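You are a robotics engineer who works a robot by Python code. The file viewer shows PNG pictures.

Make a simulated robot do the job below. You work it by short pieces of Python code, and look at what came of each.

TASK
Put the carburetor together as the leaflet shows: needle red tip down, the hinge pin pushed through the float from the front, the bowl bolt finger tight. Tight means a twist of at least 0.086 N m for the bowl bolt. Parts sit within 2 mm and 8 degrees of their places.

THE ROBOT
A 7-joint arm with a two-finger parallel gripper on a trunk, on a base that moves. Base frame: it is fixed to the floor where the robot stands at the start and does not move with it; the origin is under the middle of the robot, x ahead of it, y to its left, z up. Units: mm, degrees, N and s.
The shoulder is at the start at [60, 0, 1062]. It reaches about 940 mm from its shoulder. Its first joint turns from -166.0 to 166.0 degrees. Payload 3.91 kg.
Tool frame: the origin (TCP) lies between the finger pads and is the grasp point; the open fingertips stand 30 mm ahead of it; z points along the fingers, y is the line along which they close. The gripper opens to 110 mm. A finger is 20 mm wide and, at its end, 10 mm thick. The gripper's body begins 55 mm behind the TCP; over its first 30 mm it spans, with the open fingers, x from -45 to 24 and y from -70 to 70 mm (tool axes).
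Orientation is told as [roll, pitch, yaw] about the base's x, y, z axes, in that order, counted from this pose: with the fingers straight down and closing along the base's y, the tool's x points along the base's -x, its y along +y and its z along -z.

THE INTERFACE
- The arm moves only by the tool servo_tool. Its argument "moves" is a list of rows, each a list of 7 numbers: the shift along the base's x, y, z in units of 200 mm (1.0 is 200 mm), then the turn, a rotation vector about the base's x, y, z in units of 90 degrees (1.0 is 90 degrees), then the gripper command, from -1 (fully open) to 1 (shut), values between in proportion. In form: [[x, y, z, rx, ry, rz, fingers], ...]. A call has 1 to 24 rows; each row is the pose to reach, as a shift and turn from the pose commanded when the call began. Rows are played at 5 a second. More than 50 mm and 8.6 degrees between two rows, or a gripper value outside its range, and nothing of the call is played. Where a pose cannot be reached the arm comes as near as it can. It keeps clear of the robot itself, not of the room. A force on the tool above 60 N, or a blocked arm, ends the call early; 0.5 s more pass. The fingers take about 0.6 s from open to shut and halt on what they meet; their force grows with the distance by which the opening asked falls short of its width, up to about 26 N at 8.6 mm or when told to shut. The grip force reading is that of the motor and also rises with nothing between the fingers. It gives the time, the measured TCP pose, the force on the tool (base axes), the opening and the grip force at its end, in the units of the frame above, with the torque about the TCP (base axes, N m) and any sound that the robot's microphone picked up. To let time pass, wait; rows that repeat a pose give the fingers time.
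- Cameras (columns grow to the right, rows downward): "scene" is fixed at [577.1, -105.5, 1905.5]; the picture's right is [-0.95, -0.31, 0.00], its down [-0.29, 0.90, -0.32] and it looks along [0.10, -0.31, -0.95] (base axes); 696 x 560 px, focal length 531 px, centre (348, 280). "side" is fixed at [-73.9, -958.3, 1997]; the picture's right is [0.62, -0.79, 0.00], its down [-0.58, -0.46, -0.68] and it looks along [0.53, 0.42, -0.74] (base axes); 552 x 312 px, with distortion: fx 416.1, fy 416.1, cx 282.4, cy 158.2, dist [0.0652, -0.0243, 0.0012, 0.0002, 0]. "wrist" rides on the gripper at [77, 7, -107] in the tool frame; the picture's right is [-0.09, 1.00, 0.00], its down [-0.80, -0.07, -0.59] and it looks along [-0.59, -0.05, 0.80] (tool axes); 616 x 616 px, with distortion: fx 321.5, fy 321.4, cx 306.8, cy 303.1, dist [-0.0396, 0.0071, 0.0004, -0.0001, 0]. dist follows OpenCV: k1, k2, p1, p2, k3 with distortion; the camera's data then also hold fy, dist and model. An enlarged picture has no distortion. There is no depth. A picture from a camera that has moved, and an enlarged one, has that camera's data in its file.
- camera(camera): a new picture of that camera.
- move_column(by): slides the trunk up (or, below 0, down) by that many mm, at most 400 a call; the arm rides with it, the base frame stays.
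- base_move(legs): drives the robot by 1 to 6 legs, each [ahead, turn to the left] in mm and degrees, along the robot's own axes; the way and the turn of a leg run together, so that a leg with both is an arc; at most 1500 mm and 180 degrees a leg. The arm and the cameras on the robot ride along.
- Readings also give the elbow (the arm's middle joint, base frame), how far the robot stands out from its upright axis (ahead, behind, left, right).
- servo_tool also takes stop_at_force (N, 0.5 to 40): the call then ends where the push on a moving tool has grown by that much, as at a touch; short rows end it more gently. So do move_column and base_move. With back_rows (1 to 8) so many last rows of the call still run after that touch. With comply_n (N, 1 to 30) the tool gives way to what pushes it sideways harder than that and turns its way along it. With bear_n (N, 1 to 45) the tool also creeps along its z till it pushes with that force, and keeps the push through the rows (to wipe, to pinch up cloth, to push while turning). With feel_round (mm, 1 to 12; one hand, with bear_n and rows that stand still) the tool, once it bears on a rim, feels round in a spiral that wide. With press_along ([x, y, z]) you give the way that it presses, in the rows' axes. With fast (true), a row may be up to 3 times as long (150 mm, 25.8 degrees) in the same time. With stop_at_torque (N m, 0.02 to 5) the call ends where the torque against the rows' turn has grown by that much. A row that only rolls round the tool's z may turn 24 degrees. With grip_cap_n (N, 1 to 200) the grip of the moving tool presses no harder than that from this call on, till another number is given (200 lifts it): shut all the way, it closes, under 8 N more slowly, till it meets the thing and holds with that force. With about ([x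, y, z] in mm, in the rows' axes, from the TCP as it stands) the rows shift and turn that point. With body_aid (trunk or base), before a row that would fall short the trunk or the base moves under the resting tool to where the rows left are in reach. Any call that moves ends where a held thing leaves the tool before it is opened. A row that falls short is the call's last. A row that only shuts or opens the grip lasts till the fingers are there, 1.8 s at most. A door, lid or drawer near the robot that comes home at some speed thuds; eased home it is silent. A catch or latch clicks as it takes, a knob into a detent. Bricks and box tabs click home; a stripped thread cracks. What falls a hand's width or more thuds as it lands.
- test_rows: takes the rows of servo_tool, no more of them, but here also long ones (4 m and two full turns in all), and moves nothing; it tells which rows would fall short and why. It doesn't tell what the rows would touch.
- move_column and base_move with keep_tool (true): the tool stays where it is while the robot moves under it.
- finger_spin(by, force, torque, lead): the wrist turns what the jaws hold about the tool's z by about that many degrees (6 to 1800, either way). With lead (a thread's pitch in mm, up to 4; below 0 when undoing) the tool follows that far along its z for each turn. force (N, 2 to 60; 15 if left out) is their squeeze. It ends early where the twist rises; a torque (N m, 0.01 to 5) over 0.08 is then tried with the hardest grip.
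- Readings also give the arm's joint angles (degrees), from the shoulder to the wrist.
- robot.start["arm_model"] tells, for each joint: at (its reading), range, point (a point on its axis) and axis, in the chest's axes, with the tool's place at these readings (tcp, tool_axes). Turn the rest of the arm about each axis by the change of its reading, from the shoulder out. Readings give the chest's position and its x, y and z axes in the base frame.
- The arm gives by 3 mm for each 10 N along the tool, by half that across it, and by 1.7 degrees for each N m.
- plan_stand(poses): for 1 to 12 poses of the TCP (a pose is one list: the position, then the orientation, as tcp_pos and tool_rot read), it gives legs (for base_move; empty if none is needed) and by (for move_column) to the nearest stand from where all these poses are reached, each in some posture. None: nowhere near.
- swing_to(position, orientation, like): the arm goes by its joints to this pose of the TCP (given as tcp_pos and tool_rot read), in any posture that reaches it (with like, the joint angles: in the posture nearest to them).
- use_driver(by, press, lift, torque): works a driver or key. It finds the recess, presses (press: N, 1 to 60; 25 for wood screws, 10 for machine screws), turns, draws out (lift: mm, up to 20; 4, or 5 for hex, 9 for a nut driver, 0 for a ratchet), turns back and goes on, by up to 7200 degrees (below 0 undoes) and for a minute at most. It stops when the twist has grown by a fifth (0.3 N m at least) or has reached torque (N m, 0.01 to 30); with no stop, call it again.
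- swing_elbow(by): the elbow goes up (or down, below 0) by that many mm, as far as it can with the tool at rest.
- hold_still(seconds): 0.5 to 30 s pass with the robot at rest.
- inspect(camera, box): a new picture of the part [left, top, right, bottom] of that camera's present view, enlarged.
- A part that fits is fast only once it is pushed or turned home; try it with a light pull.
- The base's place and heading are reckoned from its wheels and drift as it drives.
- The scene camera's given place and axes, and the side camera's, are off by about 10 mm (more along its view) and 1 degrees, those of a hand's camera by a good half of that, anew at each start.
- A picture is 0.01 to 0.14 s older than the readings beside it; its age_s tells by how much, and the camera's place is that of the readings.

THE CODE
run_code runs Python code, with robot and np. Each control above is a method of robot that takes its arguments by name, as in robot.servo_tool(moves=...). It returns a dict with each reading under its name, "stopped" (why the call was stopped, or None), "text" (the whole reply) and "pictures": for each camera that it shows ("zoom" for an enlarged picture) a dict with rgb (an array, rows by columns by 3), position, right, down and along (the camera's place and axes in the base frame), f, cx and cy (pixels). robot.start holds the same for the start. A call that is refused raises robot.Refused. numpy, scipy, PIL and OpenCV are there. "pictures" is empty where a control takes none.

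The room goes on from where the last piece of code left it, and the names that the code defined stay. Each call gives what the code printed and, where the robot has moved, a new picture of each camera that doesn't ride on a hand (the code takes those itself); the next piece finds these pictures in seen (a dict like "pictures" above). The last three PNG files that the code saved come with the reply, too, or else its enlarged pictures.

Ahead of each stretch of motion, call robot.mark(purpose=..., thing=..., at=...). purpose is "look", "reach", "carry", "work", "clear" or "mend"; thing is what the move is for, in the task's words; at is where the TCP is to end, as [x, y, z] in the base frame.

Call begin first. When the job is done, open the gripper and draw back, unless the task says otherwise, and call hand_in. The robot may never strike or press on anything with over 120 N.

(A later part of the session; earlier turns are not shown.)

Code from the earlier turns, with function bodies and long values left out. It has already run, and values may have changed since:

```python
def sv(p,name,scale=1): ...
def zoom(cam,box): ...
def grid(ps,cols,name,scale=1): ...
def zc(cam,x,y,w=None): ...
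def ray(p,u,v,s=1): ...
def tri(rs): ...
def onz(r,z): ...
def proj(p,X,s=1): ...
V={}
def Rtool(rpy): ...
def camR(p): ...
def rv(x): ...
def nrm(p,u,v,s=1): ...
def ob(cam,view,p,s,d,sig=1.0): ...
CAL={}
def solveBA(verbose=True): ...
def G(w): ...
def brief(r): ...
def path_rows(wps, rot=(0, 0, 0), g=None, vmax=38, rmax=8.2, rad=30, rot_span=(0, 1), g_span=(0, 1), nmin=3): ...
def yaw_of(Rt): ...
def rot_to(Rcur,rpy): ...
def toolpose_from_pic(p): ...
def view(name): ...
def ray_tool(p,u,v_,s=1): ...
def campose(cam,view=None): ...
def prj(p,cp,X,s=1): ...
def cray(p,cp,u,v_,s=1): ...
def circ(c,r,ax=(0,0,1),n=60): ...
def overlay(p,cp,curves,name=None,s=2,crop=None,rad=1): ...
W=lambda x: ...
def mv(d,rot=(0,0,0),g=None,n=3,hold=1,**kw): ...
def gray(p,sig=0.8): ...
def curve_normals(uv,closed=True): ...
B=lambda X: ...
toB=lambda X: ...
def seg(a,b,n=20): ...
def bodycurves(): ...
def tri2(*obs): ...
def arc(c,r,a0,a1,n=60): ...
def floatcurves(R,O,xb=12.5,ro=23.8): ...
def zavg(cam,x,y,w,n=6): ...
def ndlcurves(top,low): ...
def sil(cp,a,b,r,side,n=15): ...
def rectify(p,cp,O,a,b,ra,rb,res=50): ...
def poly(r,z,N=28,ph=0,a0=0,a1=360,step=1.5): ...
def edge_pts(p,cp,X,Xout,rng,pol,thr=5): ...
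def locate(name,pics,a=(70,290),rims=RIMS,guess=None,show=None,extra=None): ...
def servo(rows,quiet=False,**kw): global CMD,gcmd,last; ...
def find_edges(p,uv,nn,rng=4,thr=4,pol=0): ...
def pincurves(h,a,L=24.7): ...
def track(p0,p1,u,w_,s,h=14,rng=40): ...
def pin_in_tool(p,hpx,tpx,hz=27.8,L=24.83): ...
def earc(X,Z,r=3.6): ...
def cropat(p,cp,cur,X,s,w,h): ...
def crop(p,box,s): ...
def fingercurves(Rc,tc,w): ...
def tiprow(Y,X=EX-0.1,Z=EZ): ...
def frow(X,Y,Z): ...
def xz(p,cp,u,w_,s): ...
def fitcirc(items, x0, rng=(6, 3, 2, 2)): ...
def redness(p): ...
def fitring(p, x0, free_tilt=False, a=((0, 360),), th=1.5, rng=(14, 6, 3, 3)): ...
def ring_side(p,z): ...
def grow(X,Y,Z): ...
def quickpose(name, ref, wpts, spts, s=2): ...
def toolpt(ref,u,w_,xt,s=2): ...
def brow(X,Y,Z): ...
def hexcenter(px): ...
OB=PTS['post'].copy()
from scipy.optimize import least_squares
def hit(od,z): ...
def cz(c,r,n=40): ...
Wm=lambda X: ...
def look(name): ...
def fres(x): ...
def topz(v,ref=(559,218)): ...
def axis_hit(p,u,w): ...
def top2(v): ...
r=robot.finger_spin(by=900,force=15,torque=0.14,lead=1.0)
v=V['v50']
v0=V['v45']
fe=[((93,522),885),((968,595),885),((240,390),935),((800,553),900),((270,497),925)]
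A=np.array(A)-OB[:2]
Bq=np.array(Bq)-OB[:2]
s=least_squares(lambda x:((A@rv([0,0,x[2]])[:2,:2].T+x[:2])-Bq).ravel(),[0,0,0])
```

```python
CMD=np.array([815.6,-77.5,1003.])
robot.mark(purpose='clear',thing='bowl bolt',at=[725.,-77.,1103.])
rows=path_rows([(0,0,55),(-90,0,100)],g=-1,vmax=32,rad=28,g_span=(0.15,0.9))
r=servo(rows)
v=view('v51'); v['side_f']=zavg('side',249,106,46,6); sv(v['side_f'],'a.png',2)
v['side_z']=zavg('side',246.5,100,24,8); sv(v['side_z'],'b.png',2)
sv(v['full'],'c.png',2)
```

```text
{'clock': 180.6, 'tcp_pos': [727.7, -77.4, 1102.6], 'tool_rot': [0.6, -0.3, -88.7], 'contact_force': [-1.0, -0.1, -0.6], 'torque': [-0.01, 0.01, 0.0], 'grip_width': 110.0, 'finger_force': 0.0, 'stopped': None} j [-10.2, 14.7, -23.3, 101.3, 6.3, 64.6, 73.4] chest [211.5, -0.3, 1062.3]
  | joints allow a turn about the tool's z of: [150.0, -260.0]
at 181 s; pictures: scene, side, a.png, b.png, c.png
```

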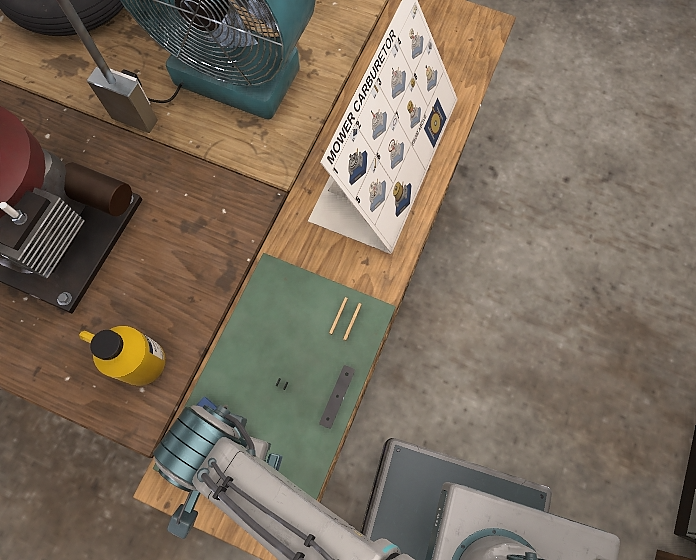

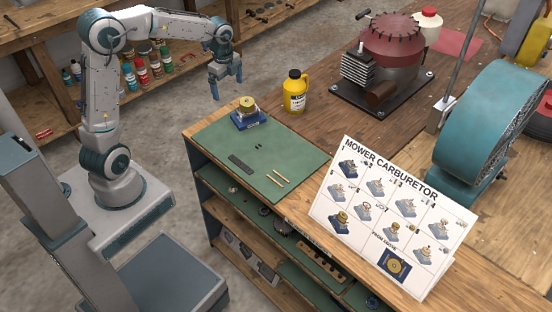

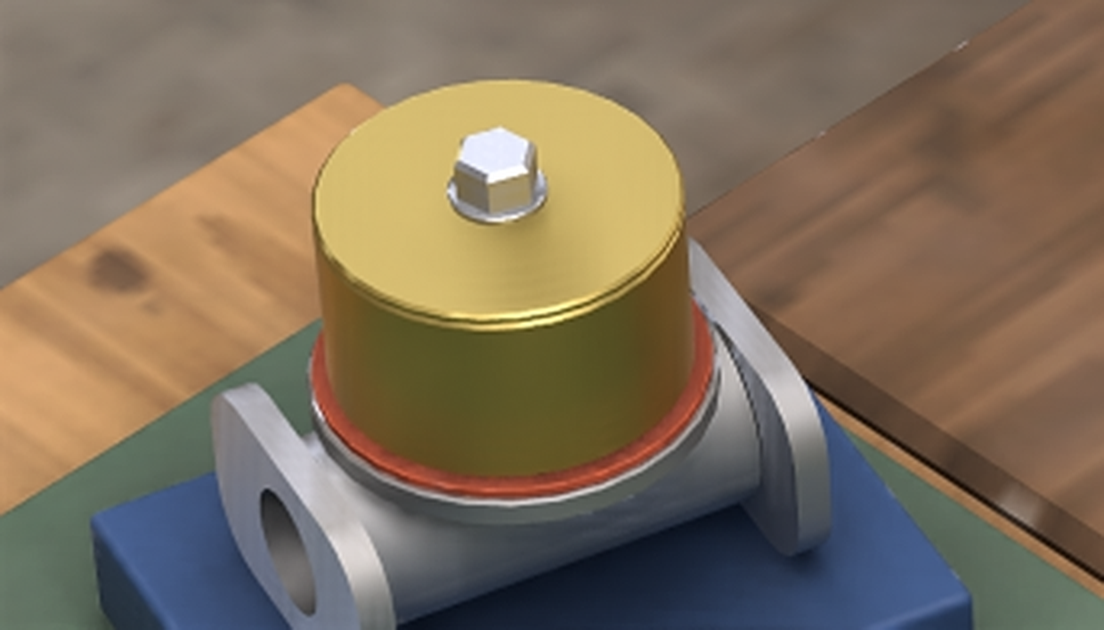

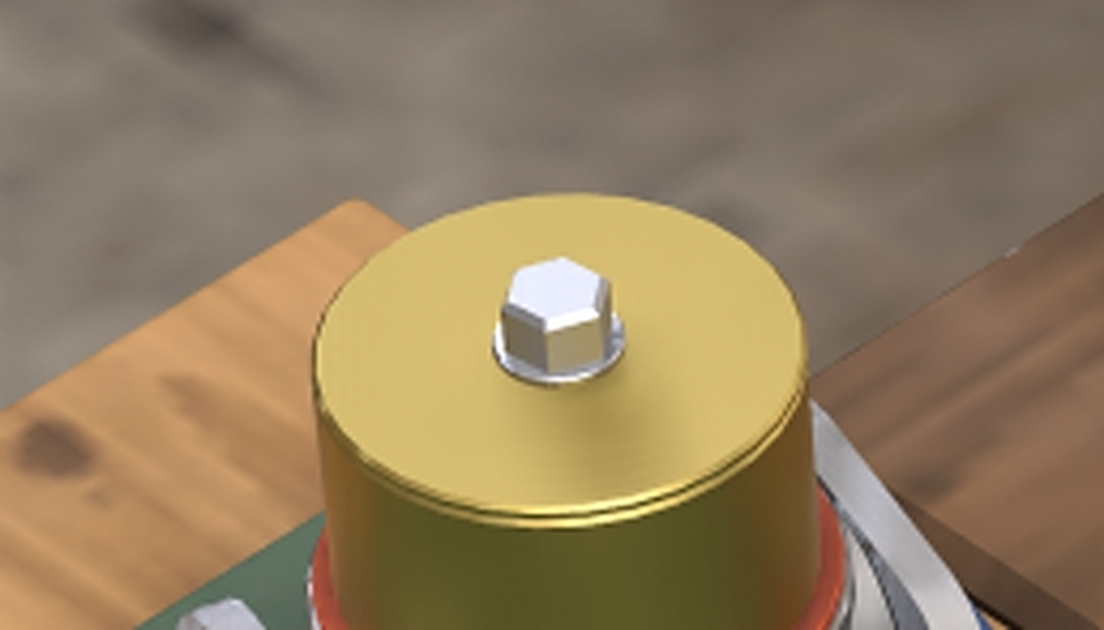

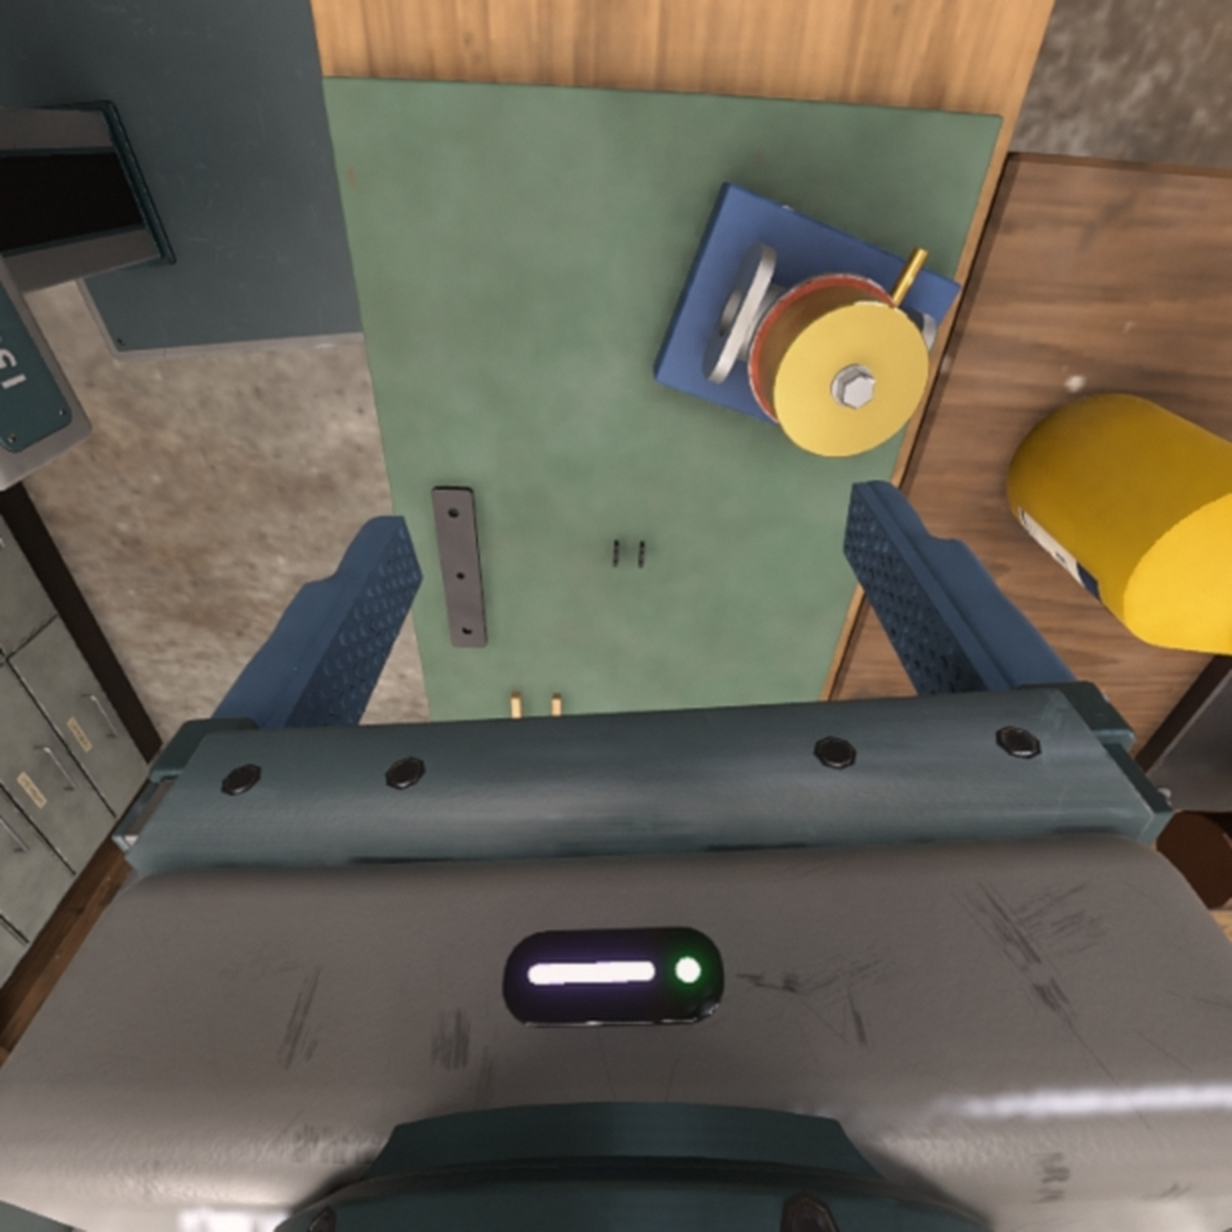

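```python
p=zavg('wrist',394,106,70,4); sv(p,'a.png',1.5)
p=zavg('side',405,215,240,4); sv(p,'b.png',2)
p=zavg('wrist',410,160,180,4); sv(p,'c.png',1.5)
```

```text
at 181 s; pictures: a.png, b.png, c.png
```

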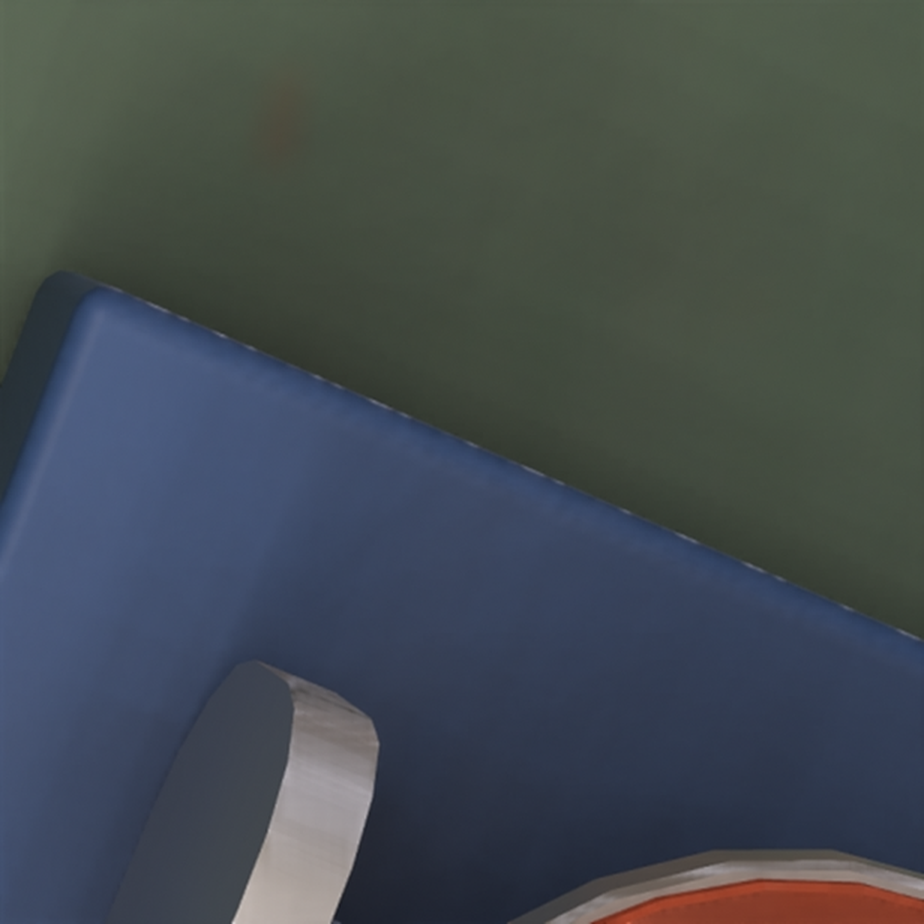

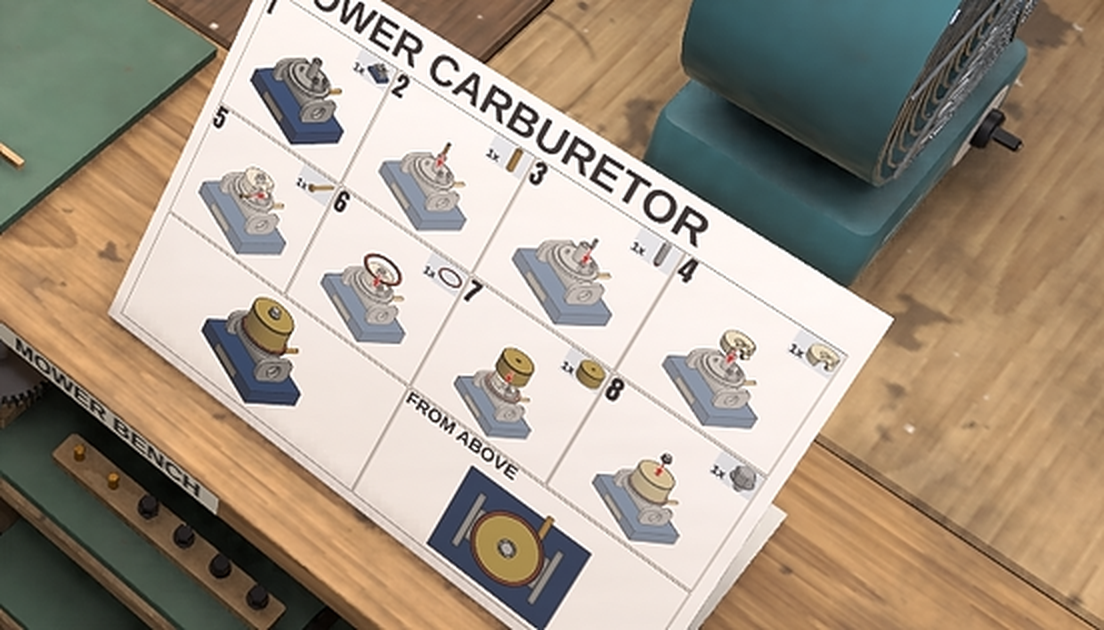

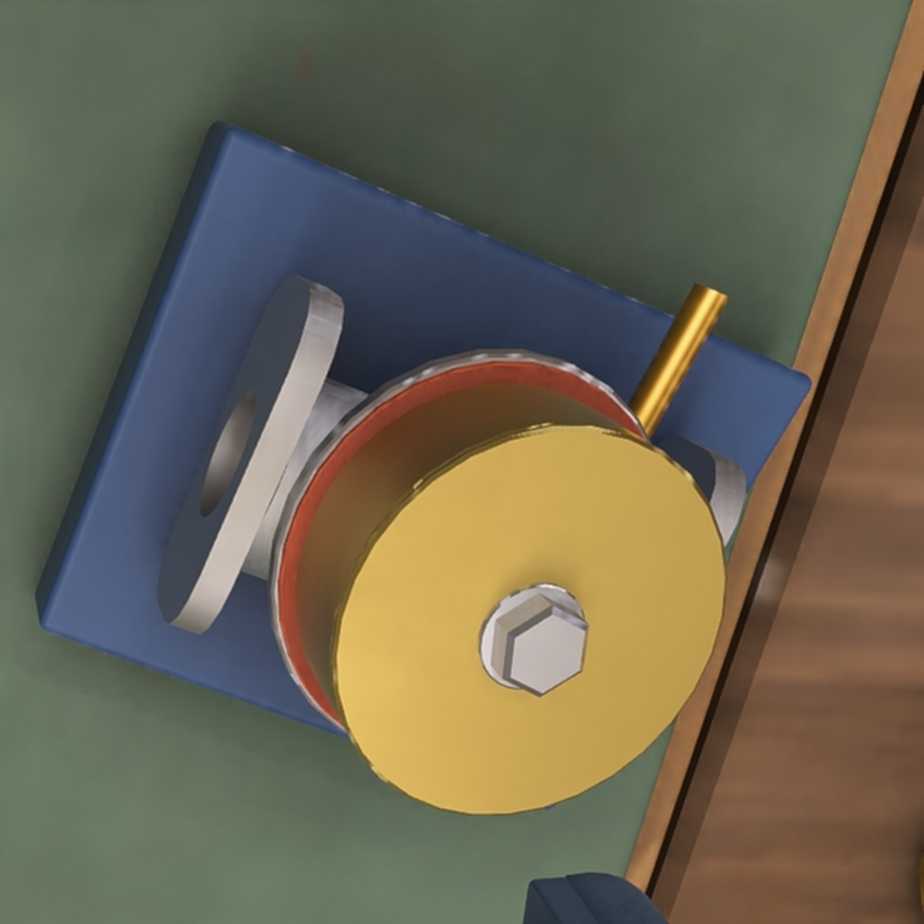

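Request:
hand_in()

```text
Handed in.
```

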